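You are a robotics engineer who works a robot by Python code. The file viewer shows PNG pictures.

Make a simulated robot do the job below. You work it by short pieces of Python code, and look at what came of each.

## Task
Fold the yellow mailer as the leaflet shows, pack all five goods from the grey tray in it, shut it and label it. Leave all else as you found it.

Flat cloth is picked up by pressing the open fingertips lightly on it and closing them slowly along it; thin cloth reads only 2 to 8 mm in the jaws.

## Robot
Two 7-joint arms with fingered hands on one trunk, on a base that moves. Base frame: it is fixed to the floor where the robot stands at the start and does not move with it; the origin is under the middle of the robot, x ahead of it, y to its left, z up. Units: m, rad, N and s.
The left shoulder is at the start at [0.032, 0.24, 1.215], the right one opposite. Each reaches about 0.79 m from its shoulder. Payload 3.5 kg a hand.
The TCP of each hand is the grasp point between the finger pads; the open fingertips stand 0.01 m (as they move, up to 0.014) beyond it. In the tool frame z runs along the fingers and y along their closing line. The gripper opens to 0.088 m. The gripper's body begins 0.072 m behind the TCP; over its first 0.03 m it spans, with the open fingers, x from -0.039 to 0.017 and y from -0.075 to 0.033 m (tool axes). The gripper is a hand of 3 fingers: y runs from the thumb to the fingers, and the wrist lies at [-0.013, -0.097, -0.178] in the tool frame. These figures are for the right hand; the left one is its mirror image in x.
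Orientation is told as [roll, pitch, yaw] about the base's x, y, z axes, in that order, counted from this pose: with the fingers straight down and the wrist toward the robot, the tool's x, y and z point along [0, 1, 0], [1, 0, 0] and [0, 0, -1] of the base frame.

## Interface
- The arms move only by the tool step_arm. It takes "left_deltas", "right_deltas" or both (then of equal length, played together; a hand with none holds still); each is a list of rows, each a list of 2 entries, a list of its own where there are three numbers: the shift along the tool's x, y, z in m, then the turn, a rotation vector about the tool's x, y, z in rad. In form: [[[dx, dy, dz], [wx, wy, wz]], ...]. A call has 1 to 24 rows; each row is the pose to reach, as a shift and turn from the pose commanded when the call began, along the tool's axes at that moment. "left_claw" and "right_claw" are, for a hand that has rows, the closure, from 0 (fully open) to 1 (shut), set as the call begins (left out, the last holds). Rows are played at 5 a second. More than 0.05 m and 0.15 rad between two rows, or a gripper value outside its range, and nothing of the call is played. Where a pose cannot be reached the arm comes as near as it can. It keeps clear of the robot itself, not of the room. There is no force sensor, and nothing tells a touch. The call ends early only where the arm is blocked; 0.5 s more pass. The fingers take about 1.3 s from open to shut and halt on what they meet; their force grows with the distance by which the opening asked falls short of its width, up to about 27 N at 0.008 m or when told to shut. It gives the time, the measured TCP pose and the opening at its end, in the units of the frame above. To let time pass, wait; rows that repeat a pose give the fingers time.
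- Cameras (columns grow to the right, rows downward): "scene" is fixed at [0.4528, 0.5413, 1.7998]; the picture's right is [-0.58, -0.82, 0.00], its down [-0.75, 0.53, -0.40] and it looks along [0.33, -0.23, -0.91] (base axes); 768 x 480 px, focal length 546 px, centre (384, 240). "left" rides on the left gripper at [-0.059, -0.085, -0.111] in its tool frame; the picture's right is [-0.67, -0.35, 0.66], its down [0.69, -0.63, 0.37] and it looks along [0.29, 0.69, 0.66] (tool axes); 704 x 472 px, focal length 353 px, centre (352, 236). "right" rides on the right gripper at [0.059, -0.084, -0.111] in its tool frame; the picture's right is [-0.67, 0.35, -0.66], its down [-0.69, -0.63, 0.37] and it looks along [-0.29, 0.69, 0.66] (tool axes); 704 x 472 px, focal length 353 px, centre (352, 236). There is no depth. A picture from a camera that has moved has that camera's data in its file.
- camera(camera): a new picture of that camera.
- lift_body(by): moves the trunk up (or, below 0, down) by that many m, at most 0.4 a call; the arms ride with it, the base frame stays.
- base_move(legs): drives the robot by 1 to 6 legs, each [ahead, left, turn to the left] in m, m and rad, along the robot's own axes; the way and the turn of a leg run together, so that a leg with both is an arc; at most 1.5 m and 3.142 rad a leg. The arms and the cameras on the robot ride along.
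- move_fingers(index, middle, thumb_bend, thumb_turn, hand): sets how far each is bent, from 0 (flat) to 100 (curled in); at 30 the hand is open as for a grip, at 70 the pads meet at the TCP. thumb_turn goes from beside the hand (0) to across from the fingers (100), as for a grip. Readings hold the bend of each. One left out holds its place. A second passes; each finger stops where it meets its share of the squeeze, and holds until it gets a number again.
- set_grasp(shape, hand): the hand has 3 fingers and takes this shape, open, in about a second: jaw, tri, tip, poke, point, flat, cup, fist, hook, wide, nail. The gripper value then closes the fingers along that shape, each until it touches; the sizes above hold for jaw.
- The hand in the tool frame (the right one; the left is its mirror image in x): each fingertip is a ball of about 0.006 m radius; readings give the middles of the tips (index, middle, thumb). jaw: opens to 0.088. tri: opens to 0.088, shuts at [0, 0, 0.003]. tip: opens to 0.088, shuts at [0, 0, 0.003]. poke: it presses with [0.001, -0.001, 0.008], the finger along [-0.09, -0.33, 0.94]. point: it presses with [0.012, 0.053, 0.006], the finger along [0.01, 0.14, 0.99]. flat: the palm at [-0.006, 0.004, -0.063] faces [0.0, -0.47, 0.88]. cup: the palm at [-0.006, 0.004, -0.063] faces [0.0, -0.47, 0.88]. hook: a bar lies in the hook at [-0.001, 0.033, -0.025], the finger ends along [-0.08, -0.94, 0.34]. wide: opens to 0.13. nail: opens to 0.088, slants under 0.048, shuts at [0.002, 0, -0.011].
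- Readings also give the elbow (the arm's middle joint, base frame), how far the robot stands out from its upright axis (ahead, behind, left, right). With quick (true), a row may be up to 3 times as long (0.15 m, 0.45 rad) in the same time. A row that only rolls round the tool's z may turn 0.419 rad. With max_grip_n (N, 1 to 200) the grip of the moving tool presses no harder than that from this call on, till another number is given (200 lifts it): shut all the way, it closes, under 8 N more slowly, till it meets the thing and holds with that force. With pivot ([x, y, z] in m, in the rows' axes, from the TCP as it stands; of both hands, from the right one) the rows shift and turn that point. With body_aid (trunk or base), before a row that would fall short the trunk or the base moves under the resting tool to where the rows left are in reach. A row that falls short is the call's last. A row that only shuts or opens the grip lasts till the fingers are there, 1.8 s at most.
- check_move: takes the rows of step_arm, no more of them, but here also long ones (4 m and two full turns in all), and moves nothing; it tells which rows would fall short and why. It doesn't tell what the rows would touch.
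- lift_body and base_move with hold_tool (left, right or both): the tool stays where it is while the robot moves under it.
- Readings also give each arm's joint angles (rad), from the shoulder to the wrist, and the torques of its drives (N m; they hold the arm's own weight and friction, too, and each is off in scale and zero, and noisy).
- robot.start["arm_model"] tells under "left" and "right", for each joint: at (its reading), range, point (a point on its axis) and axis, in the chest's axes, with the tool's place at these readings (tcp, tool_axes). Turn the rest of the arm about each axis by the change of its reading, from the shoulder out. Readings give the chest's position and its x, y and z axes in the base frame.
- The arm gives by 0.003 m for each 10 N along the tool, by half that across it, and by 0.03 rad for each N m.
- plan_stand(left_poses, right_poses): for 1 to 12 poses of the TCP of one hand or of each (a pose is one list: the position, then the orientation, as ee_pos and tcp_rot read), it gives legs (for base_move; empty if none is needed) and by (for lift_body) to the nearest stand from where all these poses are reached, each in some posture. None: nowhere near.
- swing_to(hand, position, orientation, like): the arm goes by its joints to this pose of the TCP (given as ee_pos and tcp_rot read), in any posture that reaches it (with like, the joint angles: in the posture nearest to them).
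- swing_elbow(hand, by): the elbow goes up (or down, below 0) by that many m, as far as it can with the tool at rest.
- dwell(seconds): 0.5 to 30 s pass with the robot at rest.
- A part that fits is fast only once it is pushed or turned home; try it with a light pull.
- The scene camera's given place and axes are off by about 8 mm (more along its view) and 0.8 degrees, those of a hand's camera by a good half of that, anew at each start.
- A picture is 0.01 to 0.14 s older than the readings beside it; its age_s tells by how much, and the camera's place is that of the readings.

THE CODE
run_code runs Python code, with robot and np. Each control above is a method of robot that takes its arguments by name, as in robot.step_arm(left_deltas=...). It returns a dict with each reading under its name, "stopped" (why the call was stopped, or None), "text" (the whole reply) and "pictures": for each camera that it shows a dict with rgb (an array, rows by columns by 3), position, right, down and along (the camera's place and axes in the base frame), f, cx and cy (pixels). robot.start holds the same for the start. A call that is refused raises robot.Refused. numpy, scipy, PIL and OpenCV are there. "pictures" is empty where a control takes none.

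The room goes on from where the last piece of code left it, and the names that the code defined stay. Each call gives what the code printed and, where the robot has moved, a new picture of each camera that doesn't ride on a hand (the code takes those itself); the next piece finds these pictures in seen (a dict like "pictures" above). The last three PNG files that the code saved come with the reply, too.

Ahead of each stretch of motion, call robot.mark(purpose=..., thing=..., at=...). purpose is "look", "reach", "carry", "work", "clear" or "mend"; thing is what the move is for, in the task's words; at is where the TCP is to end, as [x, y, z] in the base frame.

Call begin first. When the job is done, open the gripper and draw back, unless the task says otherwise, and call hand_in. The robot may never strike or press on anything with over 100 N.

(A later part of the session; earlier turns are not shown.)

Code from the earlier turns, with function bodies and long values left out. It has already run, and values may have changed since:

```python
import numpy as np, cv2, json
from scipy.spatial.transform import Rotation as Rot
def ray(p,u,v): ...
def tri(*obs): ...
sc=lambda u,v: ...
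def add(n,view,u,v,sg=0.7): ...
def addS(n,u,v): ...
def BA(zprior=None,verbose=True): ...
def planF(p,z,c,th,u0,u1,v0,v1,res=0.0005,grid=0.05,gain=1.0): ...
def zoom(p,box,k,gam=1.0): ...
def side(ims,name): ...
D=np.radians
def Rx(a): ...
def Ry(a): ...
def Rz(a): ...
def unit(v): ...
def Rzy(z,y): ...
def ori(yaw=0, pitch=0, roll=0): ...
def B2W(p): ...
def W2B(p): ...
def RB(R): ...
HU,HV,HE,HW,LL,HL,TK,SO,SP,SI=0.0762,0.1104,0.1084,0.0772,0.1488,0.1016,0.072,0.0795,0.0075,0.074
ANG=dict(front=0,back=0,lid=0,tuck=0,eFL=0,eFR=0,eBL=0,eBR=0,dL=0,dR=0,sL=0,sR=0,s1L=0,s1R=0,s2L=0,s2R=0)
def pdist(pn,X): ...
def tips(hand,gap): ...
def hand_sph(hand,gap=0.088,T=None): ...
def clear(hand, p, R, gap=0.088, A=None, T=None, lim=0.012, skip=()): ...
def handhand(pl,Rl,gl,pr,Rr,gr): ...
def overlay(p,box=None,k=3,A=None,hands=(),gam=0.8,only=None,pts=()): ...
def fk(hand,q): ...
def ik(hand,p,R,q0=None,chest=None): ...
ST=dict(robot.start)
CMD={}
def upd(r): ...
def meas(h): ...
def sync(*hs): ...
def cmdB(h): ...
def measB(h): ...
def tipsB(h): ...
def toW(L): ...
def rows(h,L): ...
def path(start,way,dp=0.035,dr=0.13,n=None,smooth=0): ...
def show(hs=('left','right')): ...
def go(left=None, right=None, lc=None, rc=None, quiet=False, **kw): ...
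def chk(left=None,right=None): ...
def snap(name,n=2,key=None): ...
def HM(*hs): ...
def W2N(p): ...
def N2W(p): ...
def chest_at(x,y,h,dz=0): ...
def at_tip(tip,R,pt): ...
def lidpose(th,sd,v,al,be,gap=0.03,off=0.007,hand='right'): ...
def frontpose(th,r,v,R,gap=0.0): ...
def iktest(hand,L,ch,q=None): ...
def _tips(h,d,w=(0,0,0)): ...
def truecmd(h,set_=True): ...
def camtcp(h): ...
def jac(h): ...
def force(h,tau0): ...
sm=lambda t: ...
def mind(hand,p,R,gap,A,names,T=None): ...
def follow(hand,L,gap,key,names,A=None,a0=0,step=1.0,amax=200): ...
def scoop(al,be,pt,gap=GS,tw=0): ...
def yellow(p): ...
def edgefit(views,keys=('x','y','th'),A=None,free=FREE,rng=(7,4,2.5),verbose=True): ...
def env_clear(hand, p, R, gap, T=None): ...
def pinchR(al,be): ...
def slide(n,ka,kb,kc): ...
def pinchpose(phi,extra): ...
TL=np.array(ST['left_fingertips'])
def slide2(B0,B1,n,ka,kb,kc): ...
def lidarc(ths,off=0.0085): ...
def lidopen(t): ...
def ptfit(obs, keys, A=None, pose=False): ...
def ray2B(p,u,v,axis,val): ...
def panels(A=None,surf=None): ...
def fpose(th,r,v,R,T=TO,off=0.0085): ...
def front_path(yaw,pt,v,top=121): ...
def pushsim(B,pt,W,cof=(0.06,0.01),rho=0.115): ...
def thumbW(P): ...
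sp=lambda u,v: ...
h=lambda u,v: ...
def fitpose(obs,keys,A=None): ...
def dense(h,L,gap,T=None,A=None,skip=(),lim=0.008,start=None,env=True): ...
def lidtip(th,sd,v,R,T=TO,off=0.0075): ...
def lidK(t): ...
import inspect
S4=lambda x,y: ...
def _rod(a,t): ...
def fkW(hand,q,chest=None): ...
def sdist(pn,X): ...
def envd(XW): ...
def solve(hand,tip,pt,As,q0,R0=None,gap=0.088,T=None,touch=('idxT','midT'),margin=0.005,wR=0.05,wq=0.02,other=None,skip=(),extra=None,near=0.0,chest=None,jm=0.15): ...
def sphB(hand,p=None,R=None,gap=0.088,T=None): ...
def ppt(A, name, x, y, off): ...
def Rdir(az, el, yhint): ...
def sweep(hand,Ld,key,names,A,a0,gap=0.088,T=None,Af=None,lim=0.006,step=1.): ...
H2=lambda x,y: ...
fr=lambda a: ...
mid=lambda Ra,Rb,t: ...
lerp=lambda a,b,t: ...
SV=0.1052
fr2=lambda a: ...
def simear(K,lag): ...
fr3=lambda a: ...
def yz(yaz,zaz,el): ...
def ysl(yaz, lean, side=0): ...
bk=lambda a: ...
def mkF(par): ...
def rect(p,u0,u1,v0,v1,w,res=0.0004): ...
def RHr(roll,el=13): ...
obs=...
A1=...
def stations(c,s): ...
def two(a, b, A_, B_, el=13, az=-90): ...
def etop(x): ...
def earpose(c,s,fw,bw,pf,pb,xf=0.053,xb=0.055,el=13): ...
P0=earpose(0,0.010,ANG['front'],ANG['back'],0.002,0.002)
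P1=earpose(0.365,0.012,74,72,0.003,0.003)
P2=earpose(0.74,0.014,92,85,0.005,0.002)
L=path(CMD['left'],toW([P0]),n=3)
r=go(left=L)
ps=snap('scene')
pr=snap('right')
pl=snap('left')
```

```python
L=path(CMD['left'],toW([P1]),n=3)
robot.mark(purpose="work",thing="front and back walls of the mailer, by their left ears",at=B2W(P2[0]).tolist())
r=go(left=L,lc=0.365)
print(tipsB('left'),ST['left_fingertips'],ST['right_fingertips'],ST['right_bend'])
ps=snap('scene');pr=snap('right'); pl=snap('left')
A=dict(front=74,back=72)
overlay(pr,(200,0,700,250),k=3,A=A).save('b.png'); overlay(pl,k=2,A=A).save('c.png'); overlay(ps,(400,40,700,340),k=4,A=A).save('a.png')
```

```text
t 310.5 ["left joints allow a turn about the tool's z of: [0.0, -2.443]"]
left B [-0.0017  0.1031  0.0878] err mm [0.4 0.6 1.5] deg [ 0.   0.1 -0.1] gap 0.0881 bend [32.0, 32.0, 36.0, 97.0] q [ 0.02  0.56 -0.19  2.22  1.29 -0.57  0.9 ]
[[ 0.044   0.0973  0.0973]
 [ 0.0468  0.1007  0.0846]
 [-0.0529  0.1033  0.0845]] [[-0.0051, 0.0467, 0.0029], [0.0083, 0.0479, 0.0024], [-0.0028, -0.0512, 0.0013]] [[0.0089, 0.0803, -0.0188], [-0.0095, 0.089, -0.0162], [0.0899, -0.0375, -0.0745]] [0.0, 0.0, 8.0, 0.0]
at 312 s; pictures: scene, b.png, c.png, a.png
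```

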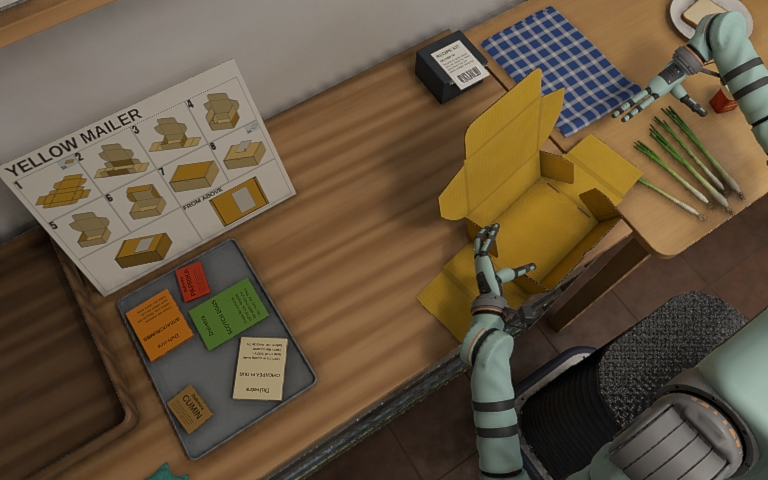

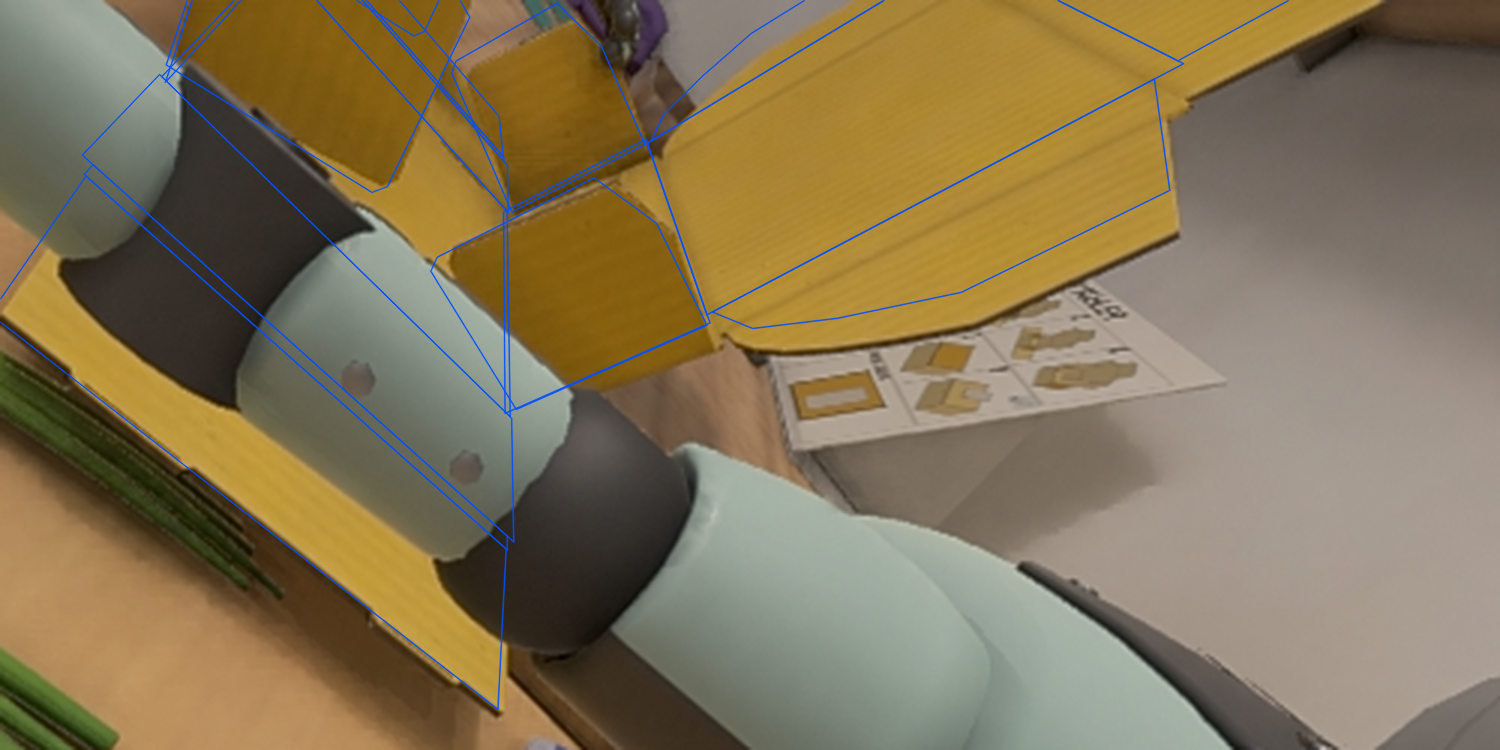

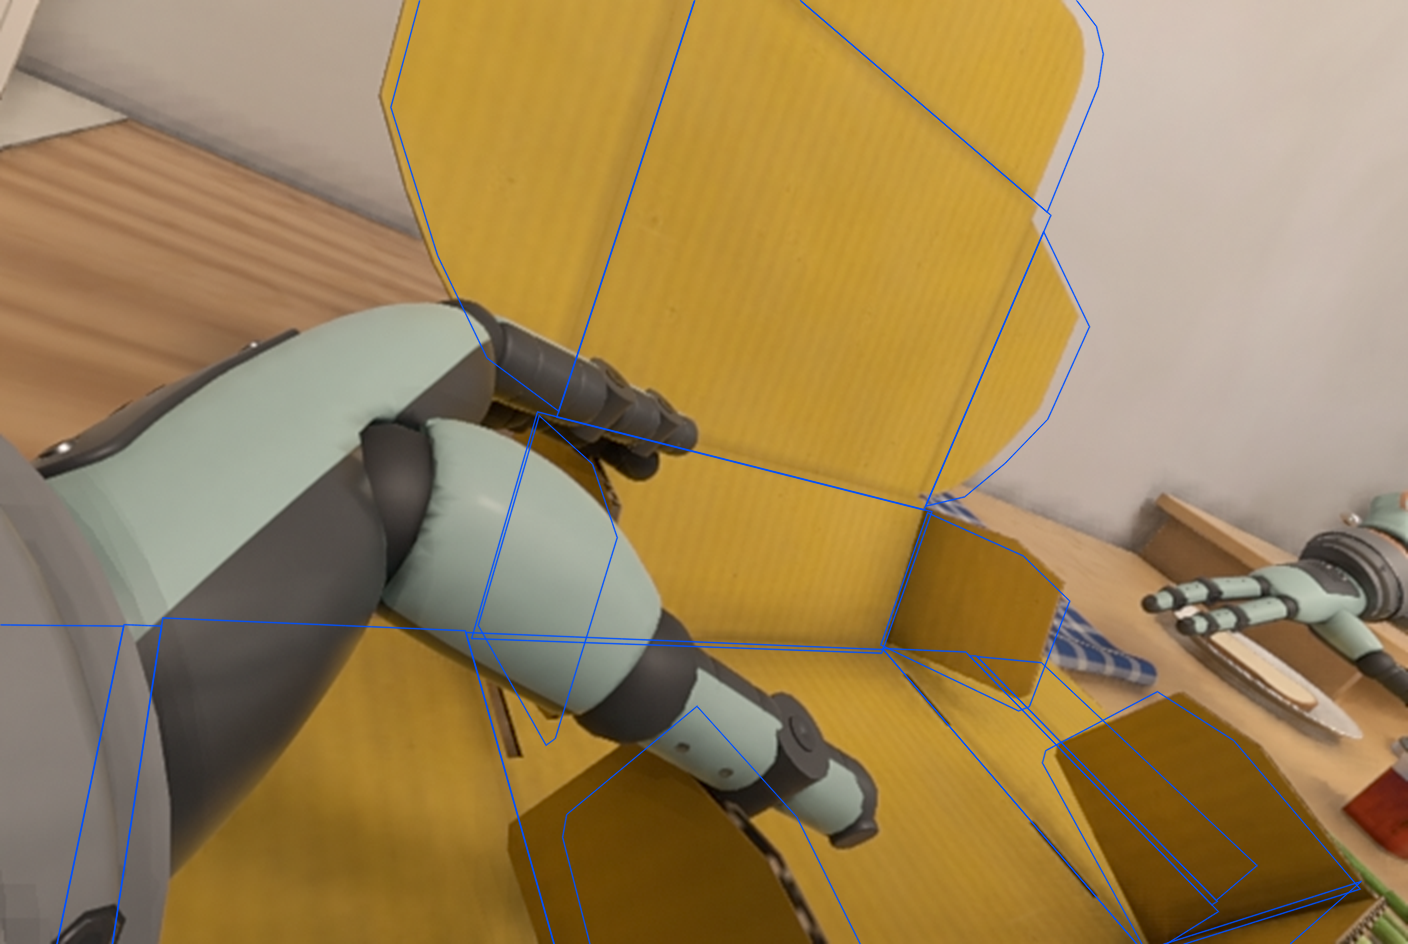

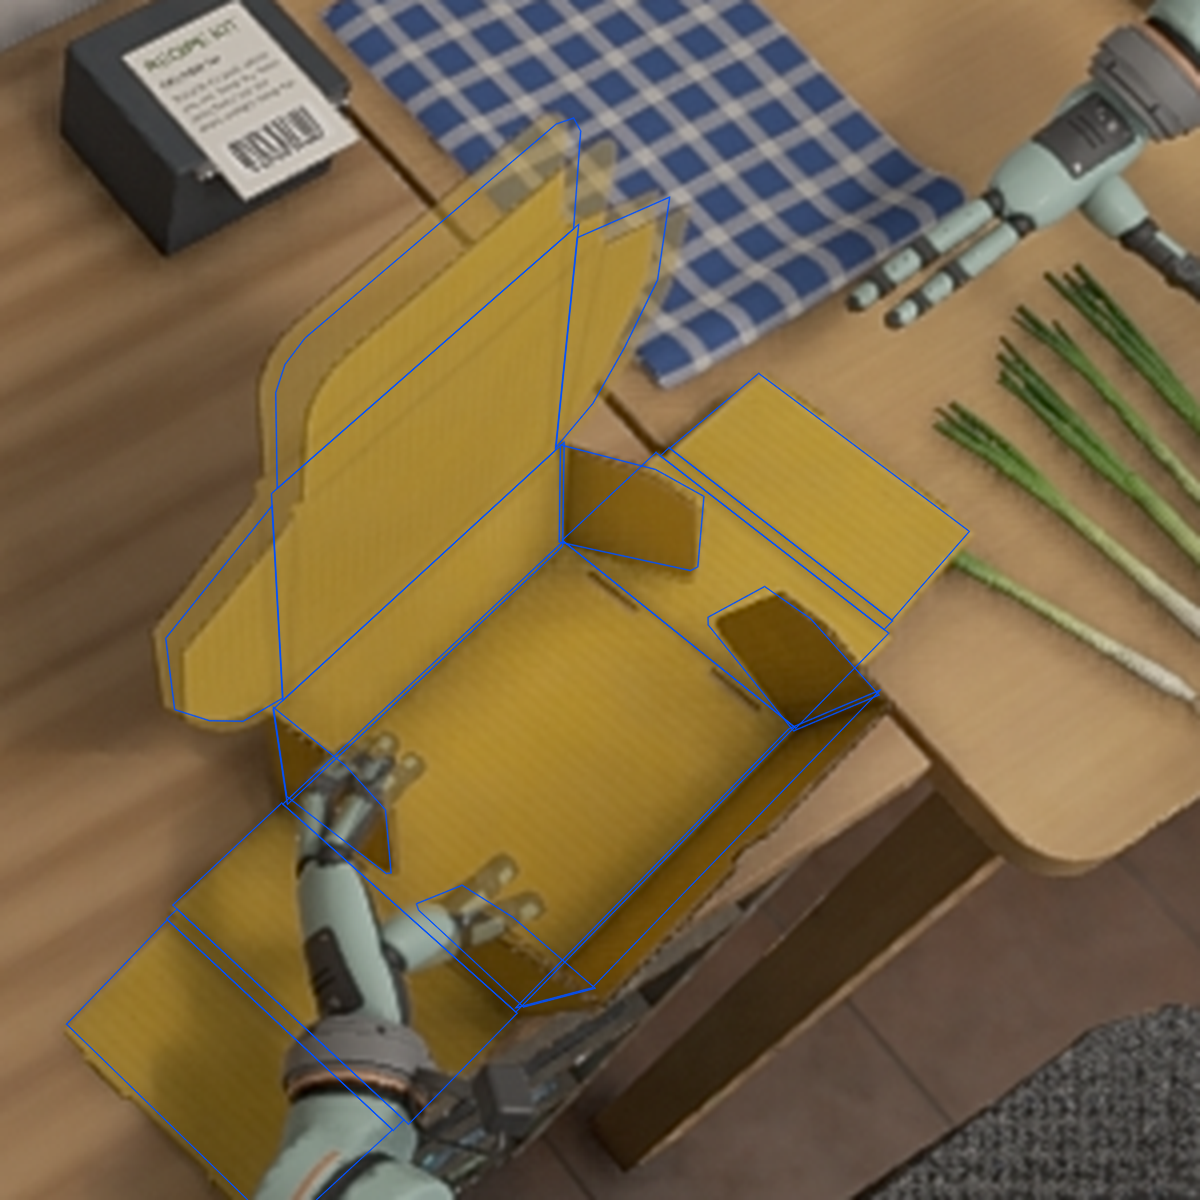

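```python
pa=[snap('scene',1) for i in range(4)]; ps=pa[-1]; pr=snap('right'); pl=snap('left')
print([float(np.abs(pa[i]['rgb']-pa[-1]['rgb'])[200:320,440:600].mean().round(2)) for i in range(3)])
A=dict(front=71,back=69,eFL=73)
overlay(pr,(200,0,700,250),k=3,A=A).save('b.png'); overlay(pl,k=2,A=A).save('c.png'); overlay(ps,(400,40,700,340),k=4,A=A).save('a.png')
```

```text
[0.800000011920929, 0.7900000214576721, 0.800000011920929]
at 312 s; pictures: b.png, c.png, a.png
```

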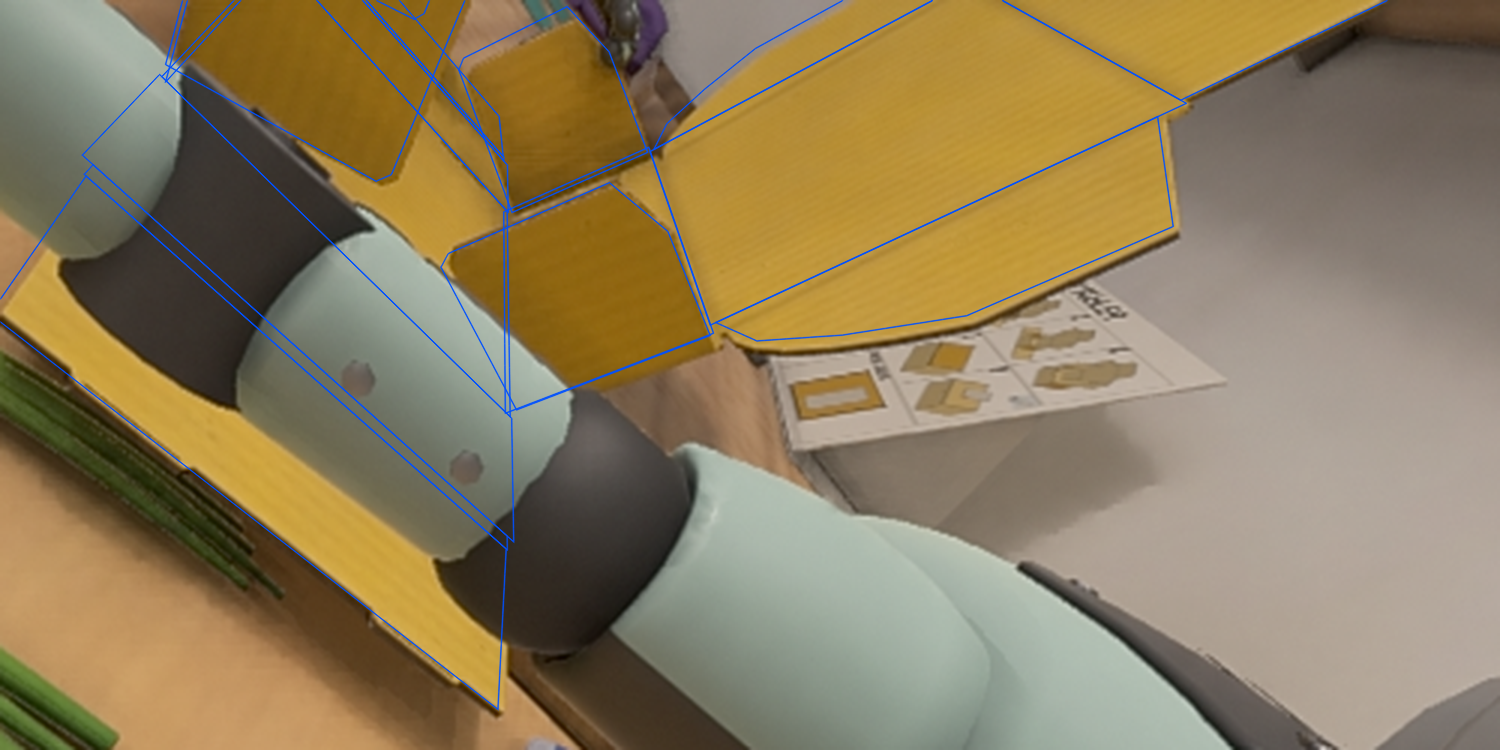

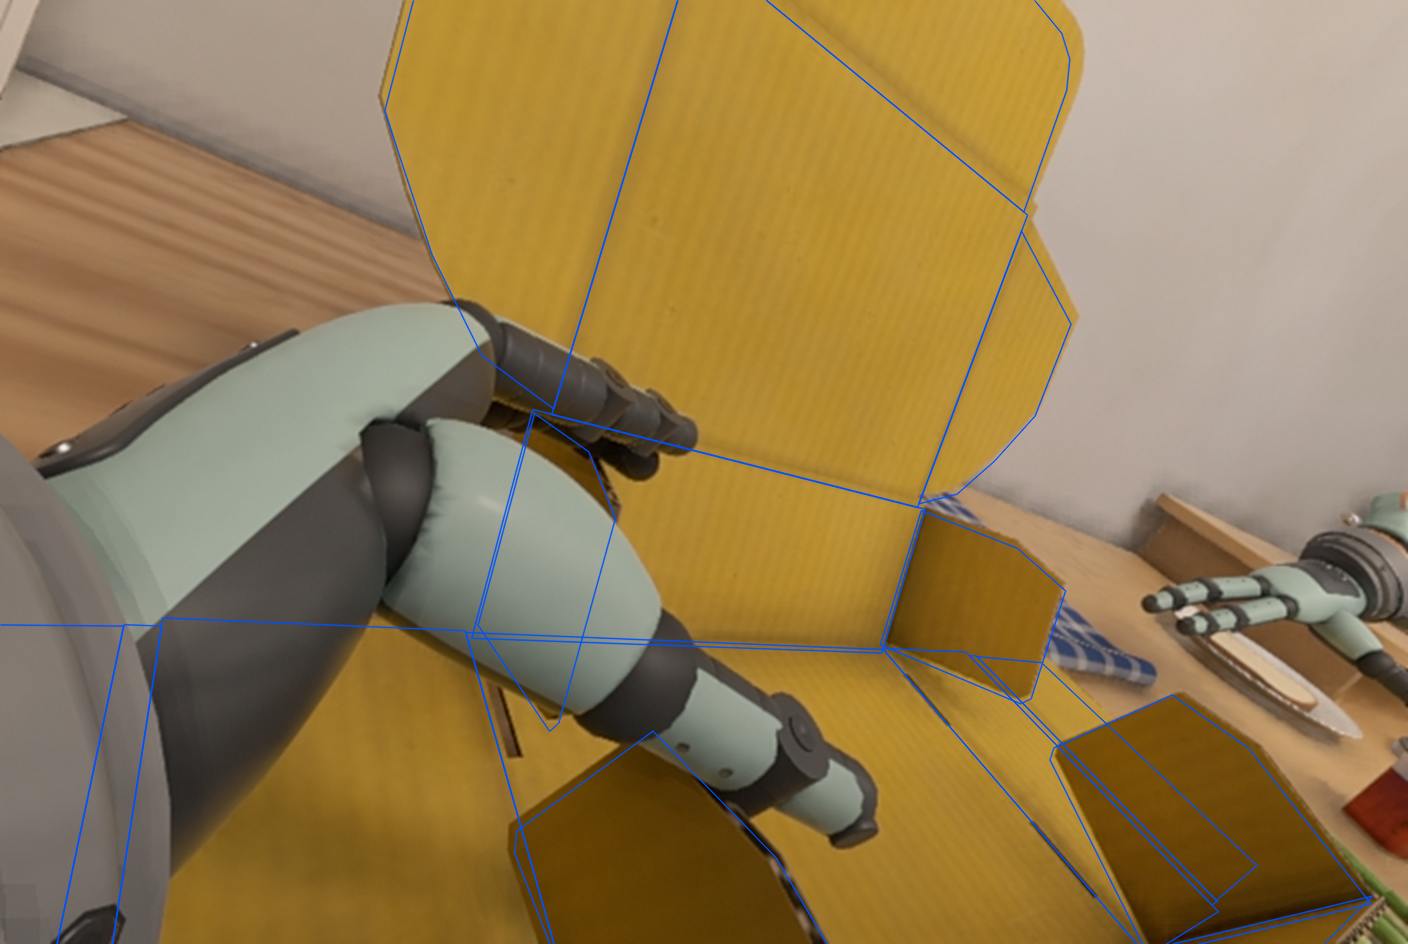

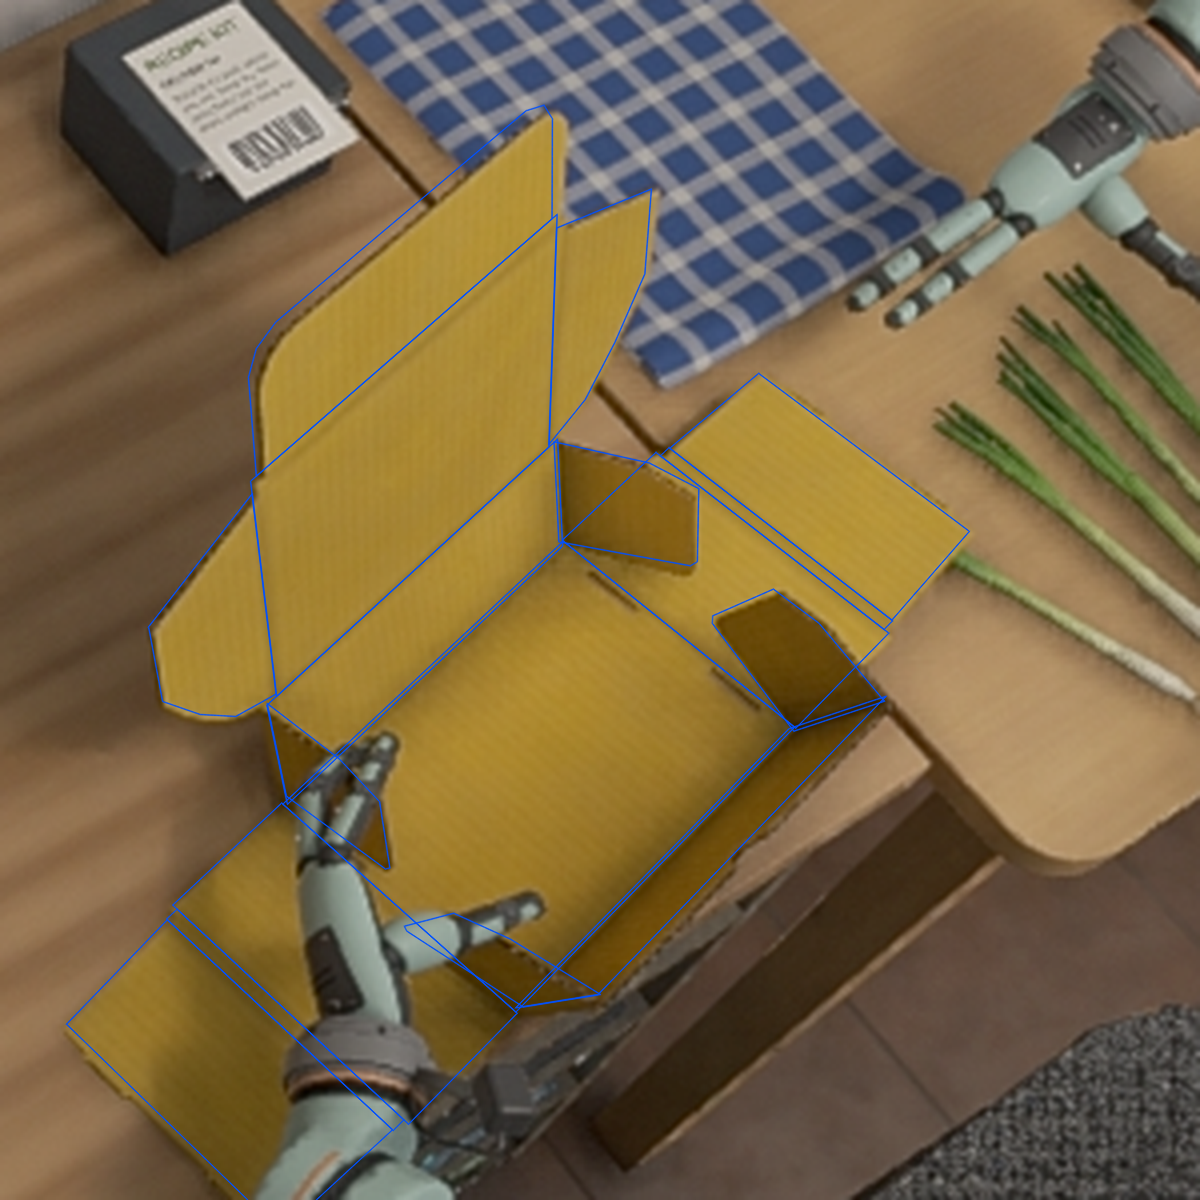

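```python
ANG.update(front=70,back=69.5,eFL=72)
P2=earpose(0.72,0.014,92,85,0.005,0.0025,xf=0.05,xb=0.053); P2=(P2[0]+[0,-0.003,0],P2[1])
L=path(CMD['left'],toW([P2]),n=4)
t=chk(left=L); print(t)
r=go(left=L,lc=0.72)
print(tipsB('left'),ST['left_fingertips'])
r=upd(robot.dwell(seconds=1.0)); show(['left']); print(tipsB('left'),ST['left_fingertips'])
ps=snap('scene');pr=snap('right'); pl=snap('left')
A=dict(front=91,back=85)
overlay(pr,(200,0,700,250),k=3,A=A).save('b.png'); overlay(pl,k=2,A=A).save('c.png'); overlay(ps,(400,40,700,340),k=4,A=A).save('a.png')
```

```text
c 0.72 span 0.0535 need 0.0568 [-0.0257  0.1235  0.0697] [0.0295 0.1117 0.0763] y [ 0.93 -0.22  0.31] {'eFL': ('thu', -5), 'eBL': ('mid', -2)}
every row is in reach
left fingertips at the last pose, as now bent (base frame): [[0.674, 0.117, 0.896], [0.682, 0.12, 0.885], [0.584, 0.128, 0.861]]
t 312.8 ["left joints allow a turn about the tool's z of: [1.396, -0.175]"]
left B [-0.0015  0.1035  0.0746] err mm [2.2 0.2 0.8] deg [ 0.2  0.2 -0.2] gap 0.0307 bend [62.0, 57.0, 59.0, 100.0] q [ 0.08  0.64 -0.22  2.05  1.98 -0.58  0.11]
[[ 0.0117  0.0968  0.0834]
 [ 0.0206  0.0989  0.0736]
 [-0.0159  0.1056  0.072 ]] [[-0.0047, 0.0164, 0.0023], [0.0078, 0.0212, 0.0014], [-0.0023, -0.0146, 0.0007]]
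left B [-0.0016  0.1035  0.0748] err mm [2.1 0.2 1. ] deg [ 0.2  0.2 -0.2] gap 0.0348 bend [54.0, 54.0, 54.0, 100.0] q [ 0.08  0.64 -0.22  2.05  1.98 -0.58  0.11]
[[ 0.0179  0.095   0.0862]
 [ 0.0234  0.0967  0.0733]
 [-0.0226  0.1069  0.0688]] [[-0.0052, 0.0234, 0.0025], [0.0089, 0.0241, 0.0032], [-0.0012, -0.022, 0.0013]]
at 314 s; pictures: scene, b.png, c.png, a.png
```

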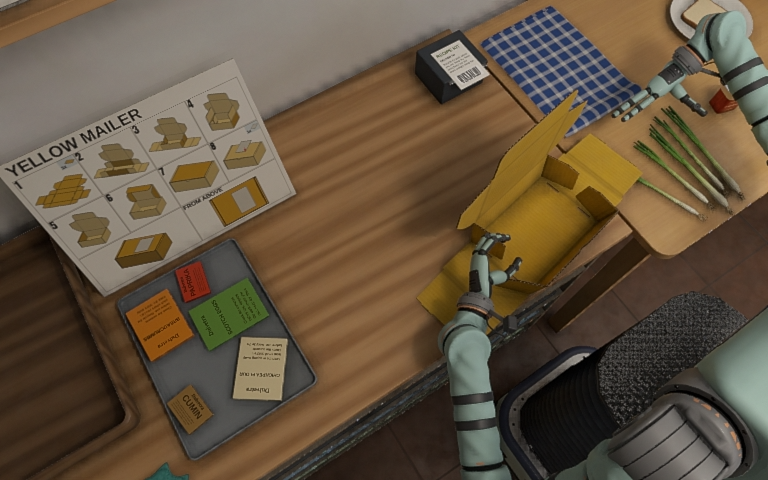

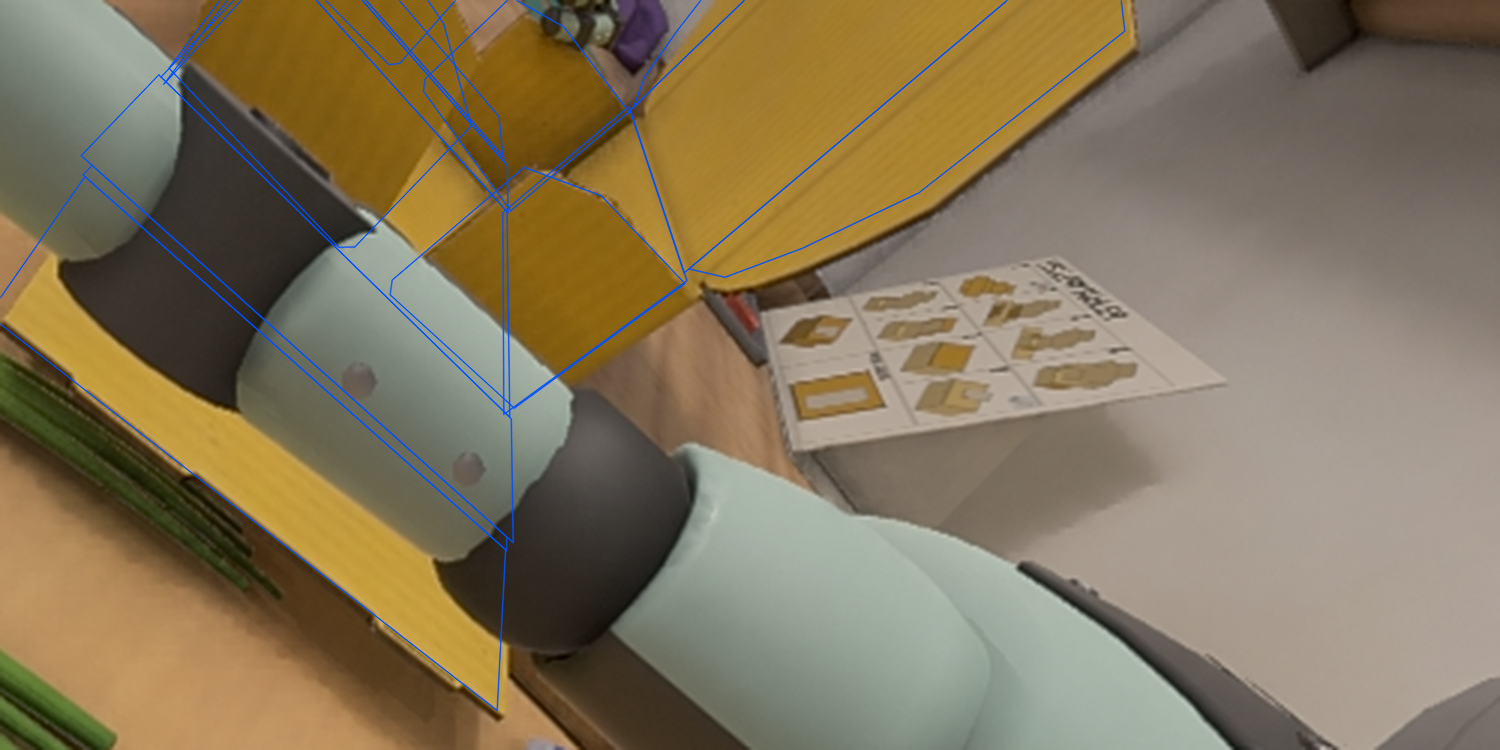

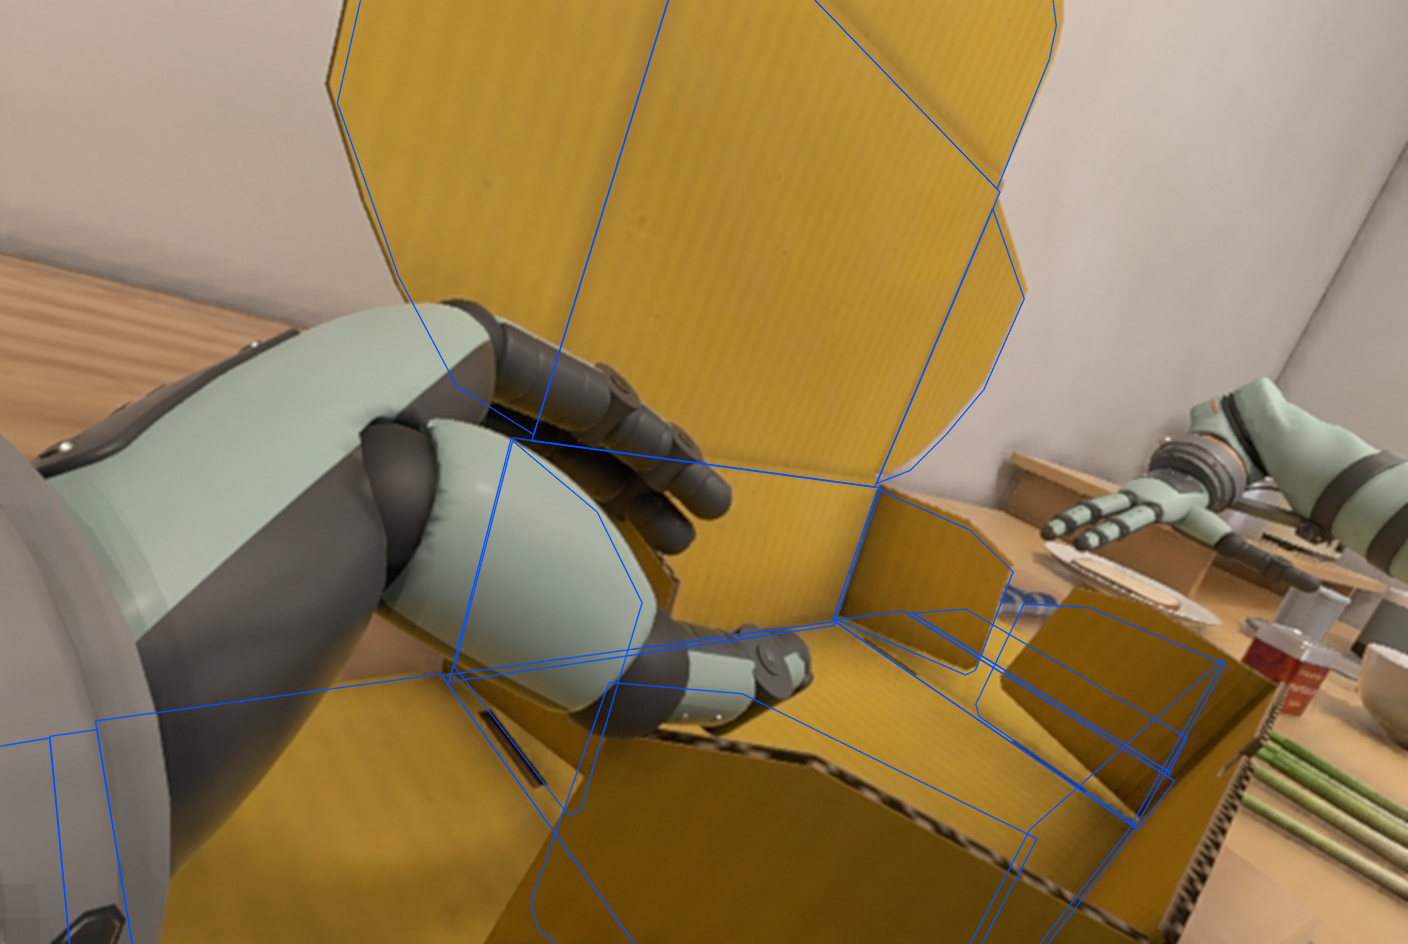

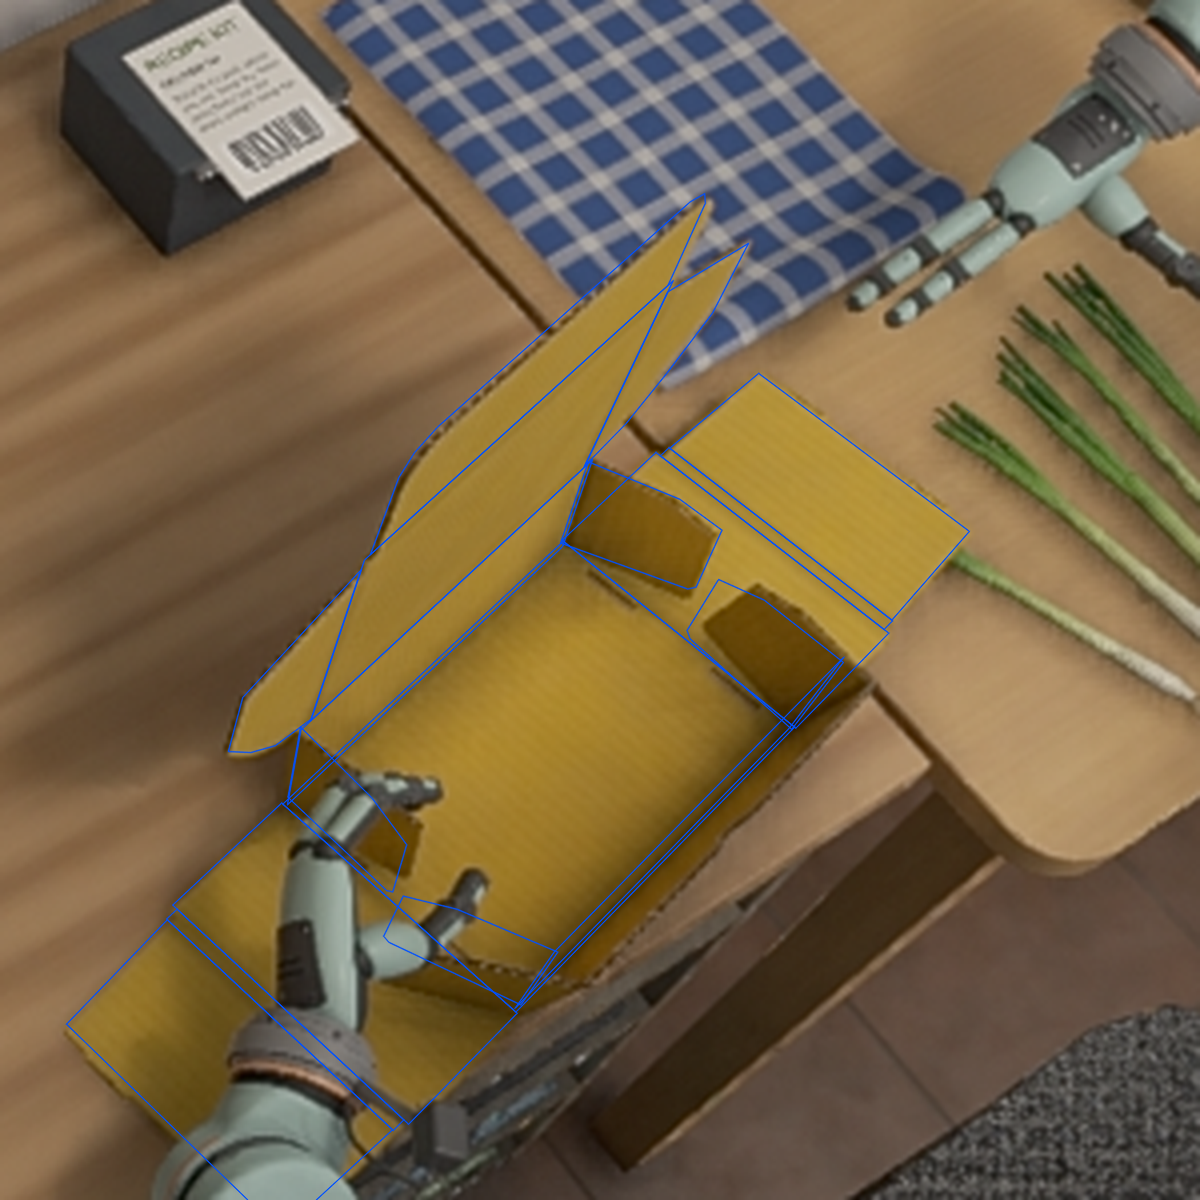

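```python
A1=ptfit([(pl,'eFL',(.048,.072),H2(812,762)),(pl,'eFL',(0,.076),H2(1160,945)),(ps,'eFL',(0,.076),S4(577,992)),(ps,'front',(HW,-HE),S4(872,684)),(ps,'eFR',(.0725,.060),S4(756,585)),(ps,'eFR',(.0725,.008),S4(704,622)),(pl,'eFR',(.0725,.060),H2(1075,588)),(pl,'eFR',(.0725,.008),H2(1002,672)),(pl,'front',(HW,-HE),H2(1280,680)),
(ps,'eBL',(.0725,.060),S4(423,825)),(ps,'eBL',(.0725,.008),S4(412,872)),(pl,'eBL',(.0725,.060),H2(678,582)),(ps,'eBR',(.0725,.060),S4(720,532)),(pl,'eBR',(.0725,.060),H2(1012,570)),(ps,'dR',(.068,.117),S4(748,243)),(pl,'dR',(.068,.117),H2(1027,290))],['front','eFL','eFR','eBL','eBR','back','lid'],dict(front=79,eFL=52,back=85,eBL=98))
ANG.update({k:round(float(v),1) for k,v in A1.items()})
pL,RL=measB('left'); T=np.array(ST['left_fingertips']); print(clear('left',pL,RL,A=None,T=T,lim=0.01))
n_,P_,r_=hand_sph('left',T=T); X=pL+P_@RL.T
for k,x,rr in zip(n_,X,r_):
    if k[:2]=='th' or k[:3]=='mid': print(k,np.round(x,3),round(rr,4),round((x[2]-rr),4))
print(np.round(panels()['eFL']['pts'],3)); print(np.round(panels()['eBL']['pts'],3))
overlay(pl,k=2,hands=HM('left')).save('c.png'); overlay(ps,(440,190,600,340),k=7,hands=HM('left')).save('a.png')
```

```text
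{'front': 77.7, 'eFL': 55.2, 'eFR': 84.9, 'eBL': 96.2, 'eBR': 74.0, 'back': 83.1, 'lid': 7.9} res [ 5.1  0.1 -1.   0.1  2.3 -3.2  0.2 -0.4 -0.1 -0.7  0.1 -1.   0.2  1.5 -1.2  2.8 -0.9  5.4 -0.5 -0.9 -0.6 -0.   0.1  1.7 -0.8 -0.2 -0.9 -1.7  0.4
  0.5 -0.9  4.9]
{'eFL': ('thu', 7), 'eBL': ('mid', -2)}
mid [0.035 0.164 0.088] 0.009 0.0786
mid [0.036 0.155 0.087] 0.0087 0.078
mid [0.037 0.146 0.086] 0.0085 0.0774
mid [0.039 0.137 0.085] 0.0082 0.0767
mid [0.04  0.128 0.084] 0.008 0.0761
mid [0.04  0.128 0.084] 0.008 0.0761
mid [0.037 0.121 0.082] 0.0076 0.0743
mid [0.033 0.115 0.08 ] 0.0072 0.0725
mid [0.03  0.109 0.078] 0.0069 0.0707
mid [0.027 0.103 0.075] 0.0065 0.0689
midT [0.023 0.097 0.073] 0.006 0.0673
thb [-0.002  0.174  0.092] 0.013 0.0791
thb [-0.007  0.165  0.088] 0.014 0.0741
thb [-0.012  0.156  0.084] 0.015 0.0691
thu [-0.016  0.148  0.081] 0.01 0.0707
thu [-0.017  0.142  0.079] 0.0095 0.0695
thu [-0.018  0.137  0.077] 0.009 0.0683
thu [-0.019  0.131  0.076] 0.0085 0.0671
thu [-0.02   0.125  0.074] 0.008 0.066
thu [-0.021  0.119  0.072] 0.0075 0.0648
thu [-0.022  0.113  0.071] 0.007 0.0636
thuT [-0.023  0.107  0.069] 0.006 0.0628
[[-0.076  0.107  0.003]
 [-0.021  0.146  0.015]
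 [-0.019  0.148  0.019]
 [-0.03   0.148  0.07 ]
 [-0.052  0.134  0.077]
 [-0.091  0.107  0.073]]
[[0.077 0.107 0.002]
 [0.009 0.099 0.011]
 [0.006 0.099 0.015]
 [0.012 0.099 0.067]
 [0.038 0.102 0.076]
 [0.086 0.107 0.074]]
at 314 s; pictures: c.png, a.png
```

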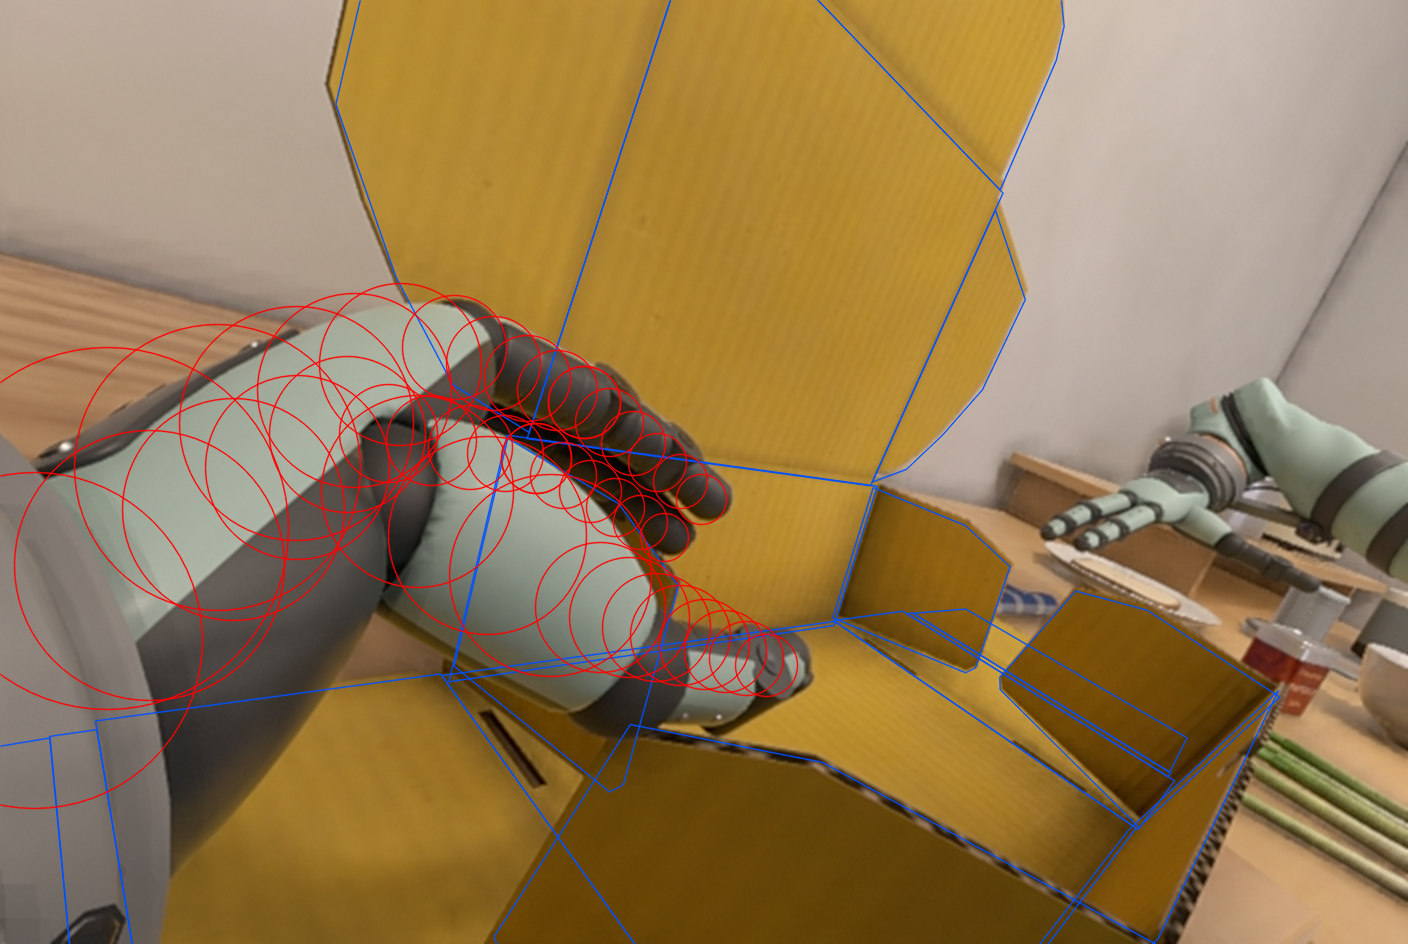

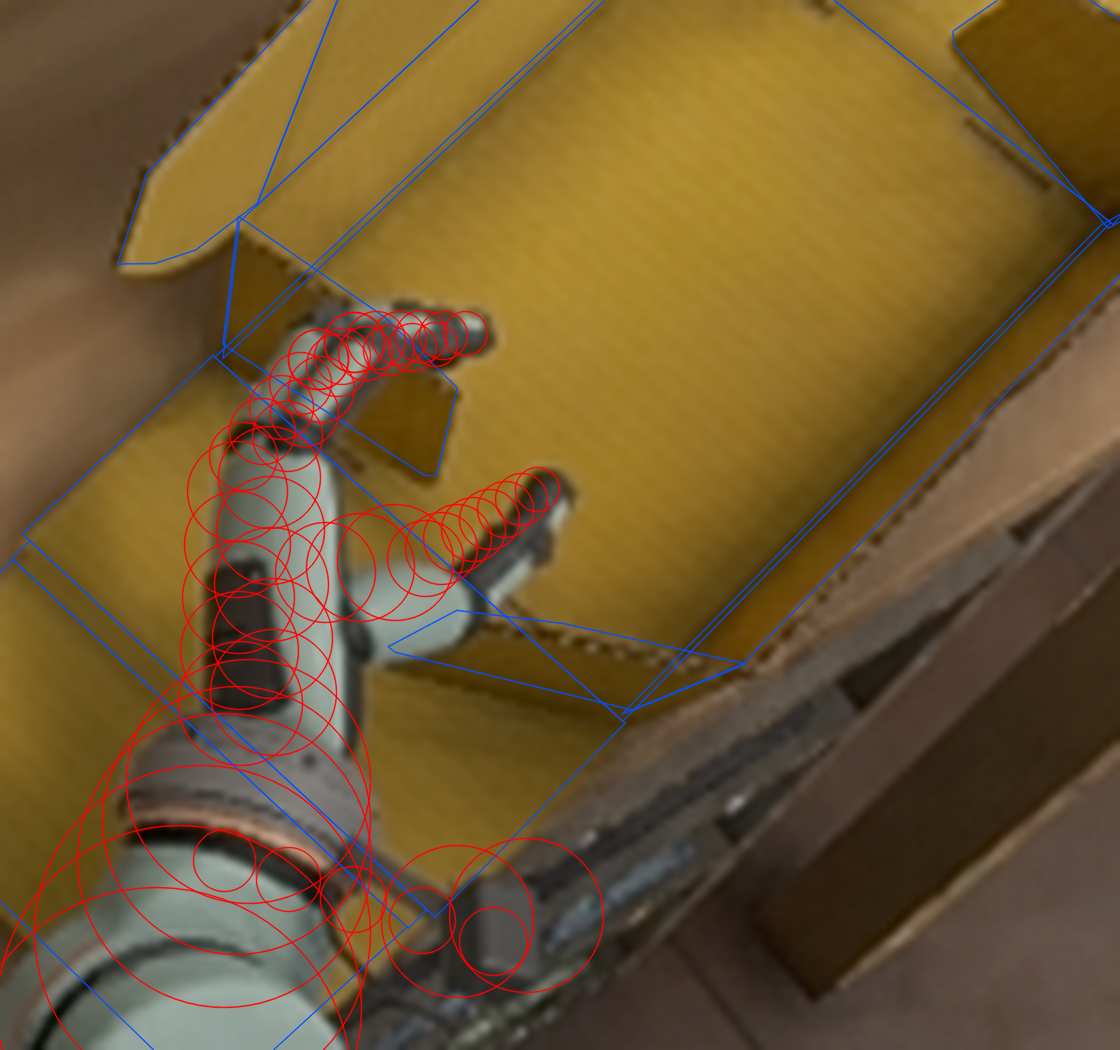

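```python
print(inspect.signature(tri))
S7=lambda x,y:(440+x/7,190+y/7)
def tri2(obs):
    Am=np.zeros((3,3)); bm=np.zeros(3)
    for p,uv in obs:
        o,d=ray(p,*uv); d=unit(d); M=np.eye(3)-np.outer(d,d); Am+=M; bm+=M@o
    X=np.linalg.solve(Am,bm); return X,[np.round(np.linalg.norm(np.cross(X-ray(p,*uv)[0],unit(ray(p,*uv)[1])))*1000,1) for p,uv in obs]
for nm,a,b in (('tip',(790,660),(548,492)),('ip',(755,675),(528,548)),('mcp',(622,672),(466,596)),('base',(402,505),(352,618)),('idxtip',(708,497),(470,330))):
    X,e=tri2([(pl,H2(*a)),(ps,S7(*b))]); xb=W2B(X); print(nm,np.round(xb,4),'tool',np.round(RL.T@(xb-pL),4),e)
print(T)
```

```text
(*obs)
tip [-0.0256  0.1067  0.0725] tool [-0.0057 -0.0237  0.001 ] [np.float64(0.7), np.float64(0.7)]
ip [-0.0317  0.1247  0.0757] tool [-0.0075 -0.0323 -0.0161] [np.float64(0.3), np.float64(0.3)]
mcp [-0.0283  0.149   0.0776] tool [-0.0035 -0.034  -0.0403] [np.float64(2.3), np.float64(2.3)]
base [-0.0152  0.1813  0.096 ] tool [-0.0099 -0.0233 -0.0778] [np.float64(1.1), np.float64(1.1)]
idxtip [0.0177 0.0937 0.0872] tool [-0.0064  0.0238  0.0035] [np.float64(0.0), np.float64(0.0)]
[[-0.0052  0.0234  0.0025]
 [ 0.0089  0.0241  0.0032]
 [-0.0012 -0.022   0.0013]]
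at 314 s; pictures: none, as the robot has not moved
```

```python
src=open('lib.py').read()
old=src[src.index("    C=np.array([.003,-.011,-.072])"):src.index("    for x in (.005,-.011): seg('palm'")]
new="""    C=np.array([.004,-.021,-.075]); t=T[2]; d=unit(t-C); o_=np.array([0,-d[2],d[1]]); mcp=C+(t-C)*.43+o_*.011; ip=C+(t-C)*.77+o_*.008
    seg('thb',C,C*.3+mcp*.7,.013,.0135,3); seg('thu',mcp,ip,.0105,.008,5); seg('thu',ip*.7+t*.3,ip*.3+t*.7,.0075,.007,2); S.append(('thuT',t,.006))
"""
src=src.replace(old,new); exec(src[src.index('def hand_sph'):src.index('def clear(')]); open('lib.py','w').write(src)
truecmd('left'); truecmd('right')
pL,RL=cmdB('left'); cf=np.array([0.026,0.101,0.074]); cm=np.array([-0.028,0.149,0.070])
ax=unit(np.cross([0,0,1.],cm-cf)); Rt=Rot.from_rotvec(ax*0.0045/np.linalg.norm((cm-cf)[:2])).as_matrix()
P3=(cf+Rt@(pL-cf)+[0,0,-0.0025],Rt@RL); print('mcp moves',np.round(cf+Rt@(cm-cf)-cm+[0,0,-0.0025],4))
TFL=np.array(ST['right_fingertips']); TF=TFL[:2].mean(0); RS=cmdB('right')[1]
ent=at_tip(TF,RS,[0.046,-0.293,-0.0133]); print(np.round(ent[0]+TFL@RS.T,4), env_clear('right',B2W(ent[0]),RB(RS),0.1,TFL), clear('right',*ent,T=TFL))
LR_=path(CMD['right'],toW([at_tip(TF,RS,[0.046,-0.297,0.005]),ent]),dp=0.02); LL_=path(CMD['left'],toW([P3]),n=len(LR_))
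t=chk(left=LL_,right=LR_); print(t)
if t.startswith('every'):
    robot.mark(purpose="reach",thing="right side wall of the mailer",at=LR_[-1][0].tolist())
    r=go(left=LL_,right=LR_); print(tipsB('left'),tipsB('right'))
    ps=snap('scene');pr=snap('right'); pl=snap('left')
    A=dict(front=83,back=85)
    overlay(pr,k=2,A=A).save('b.png'); overlay(pl,k=2,A=A).save('c.png'); overlay(ps,(400,40,700,340),k=4,A=A).save('a.png')
```

```text
left cmd fix mm [-0.5 -0.6 -0.4] deg [-0.01  0.04  0.05]
right cmd fix mm [-1.1 -0.4 -0.4] deg [ 0.02  0.01 -0.01]
mcp moves [ 0.0003 -0.0003 -0.007 ]
[[ 0.0359 -0.2948 -0.0117]
 [ 0.0561 -0.2912 -0.0149]
 [-0.0726 -0.3996  0.0158]] {'table': ('midT', 2)} {}
every row is in reach
left fingertips at the last pose, as now bent (base frame): [[0.65, 0.12, 0.885], [0.656, 0.123, 0.873], [0.61, 0.125, 0.866]]
right fingertips at the last pose, as now bent (base frame): [[0.727, -0.263, 0.792], [0.747, -0.256, 0.789], [0.635, -0.382, 0.819]]
t 315.5 ["left joints allow a turn about the tool's z of: [1.396, -0.175]", "right joints allow a turn about the tool's z of: [4.189, -0.524]"]
left B [-0.0041  0.1052  0.0732] err mm [-0.2  2.1  3.7] deg [ 0.3 -0.1 -0.1] gap 0.0355 bend [54.0, 54.0, 54.0, 100.0] q [ 0.05  0.55 -0.18  2.01  2.08 -0.65 -0.04]
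right B [ 0.0268 -0.3689 -0.048 ] err mm [-0.5  1.2  1.3] deg [0.4 0.  0.1] gap 0.1382 bend [0.0, 0.0, 5.0, 0.0] q [ 0.77  0.63  0.13  0.87  2.09 -2.16 -0.93]
[[ 0.0148  0.0972  0.0859]
 [ 0.02    0.0981  0.0743]
 [-0.026   0.108   0.0644]] [[ 0.0354 -0.2938 -0.0099]
 [ 0.0556 -0.29   -0.0131]
 [-0.0729 -0.3989  0.0168]]
at 316 s; pictures: scene, b.png, c.png, a.png
```

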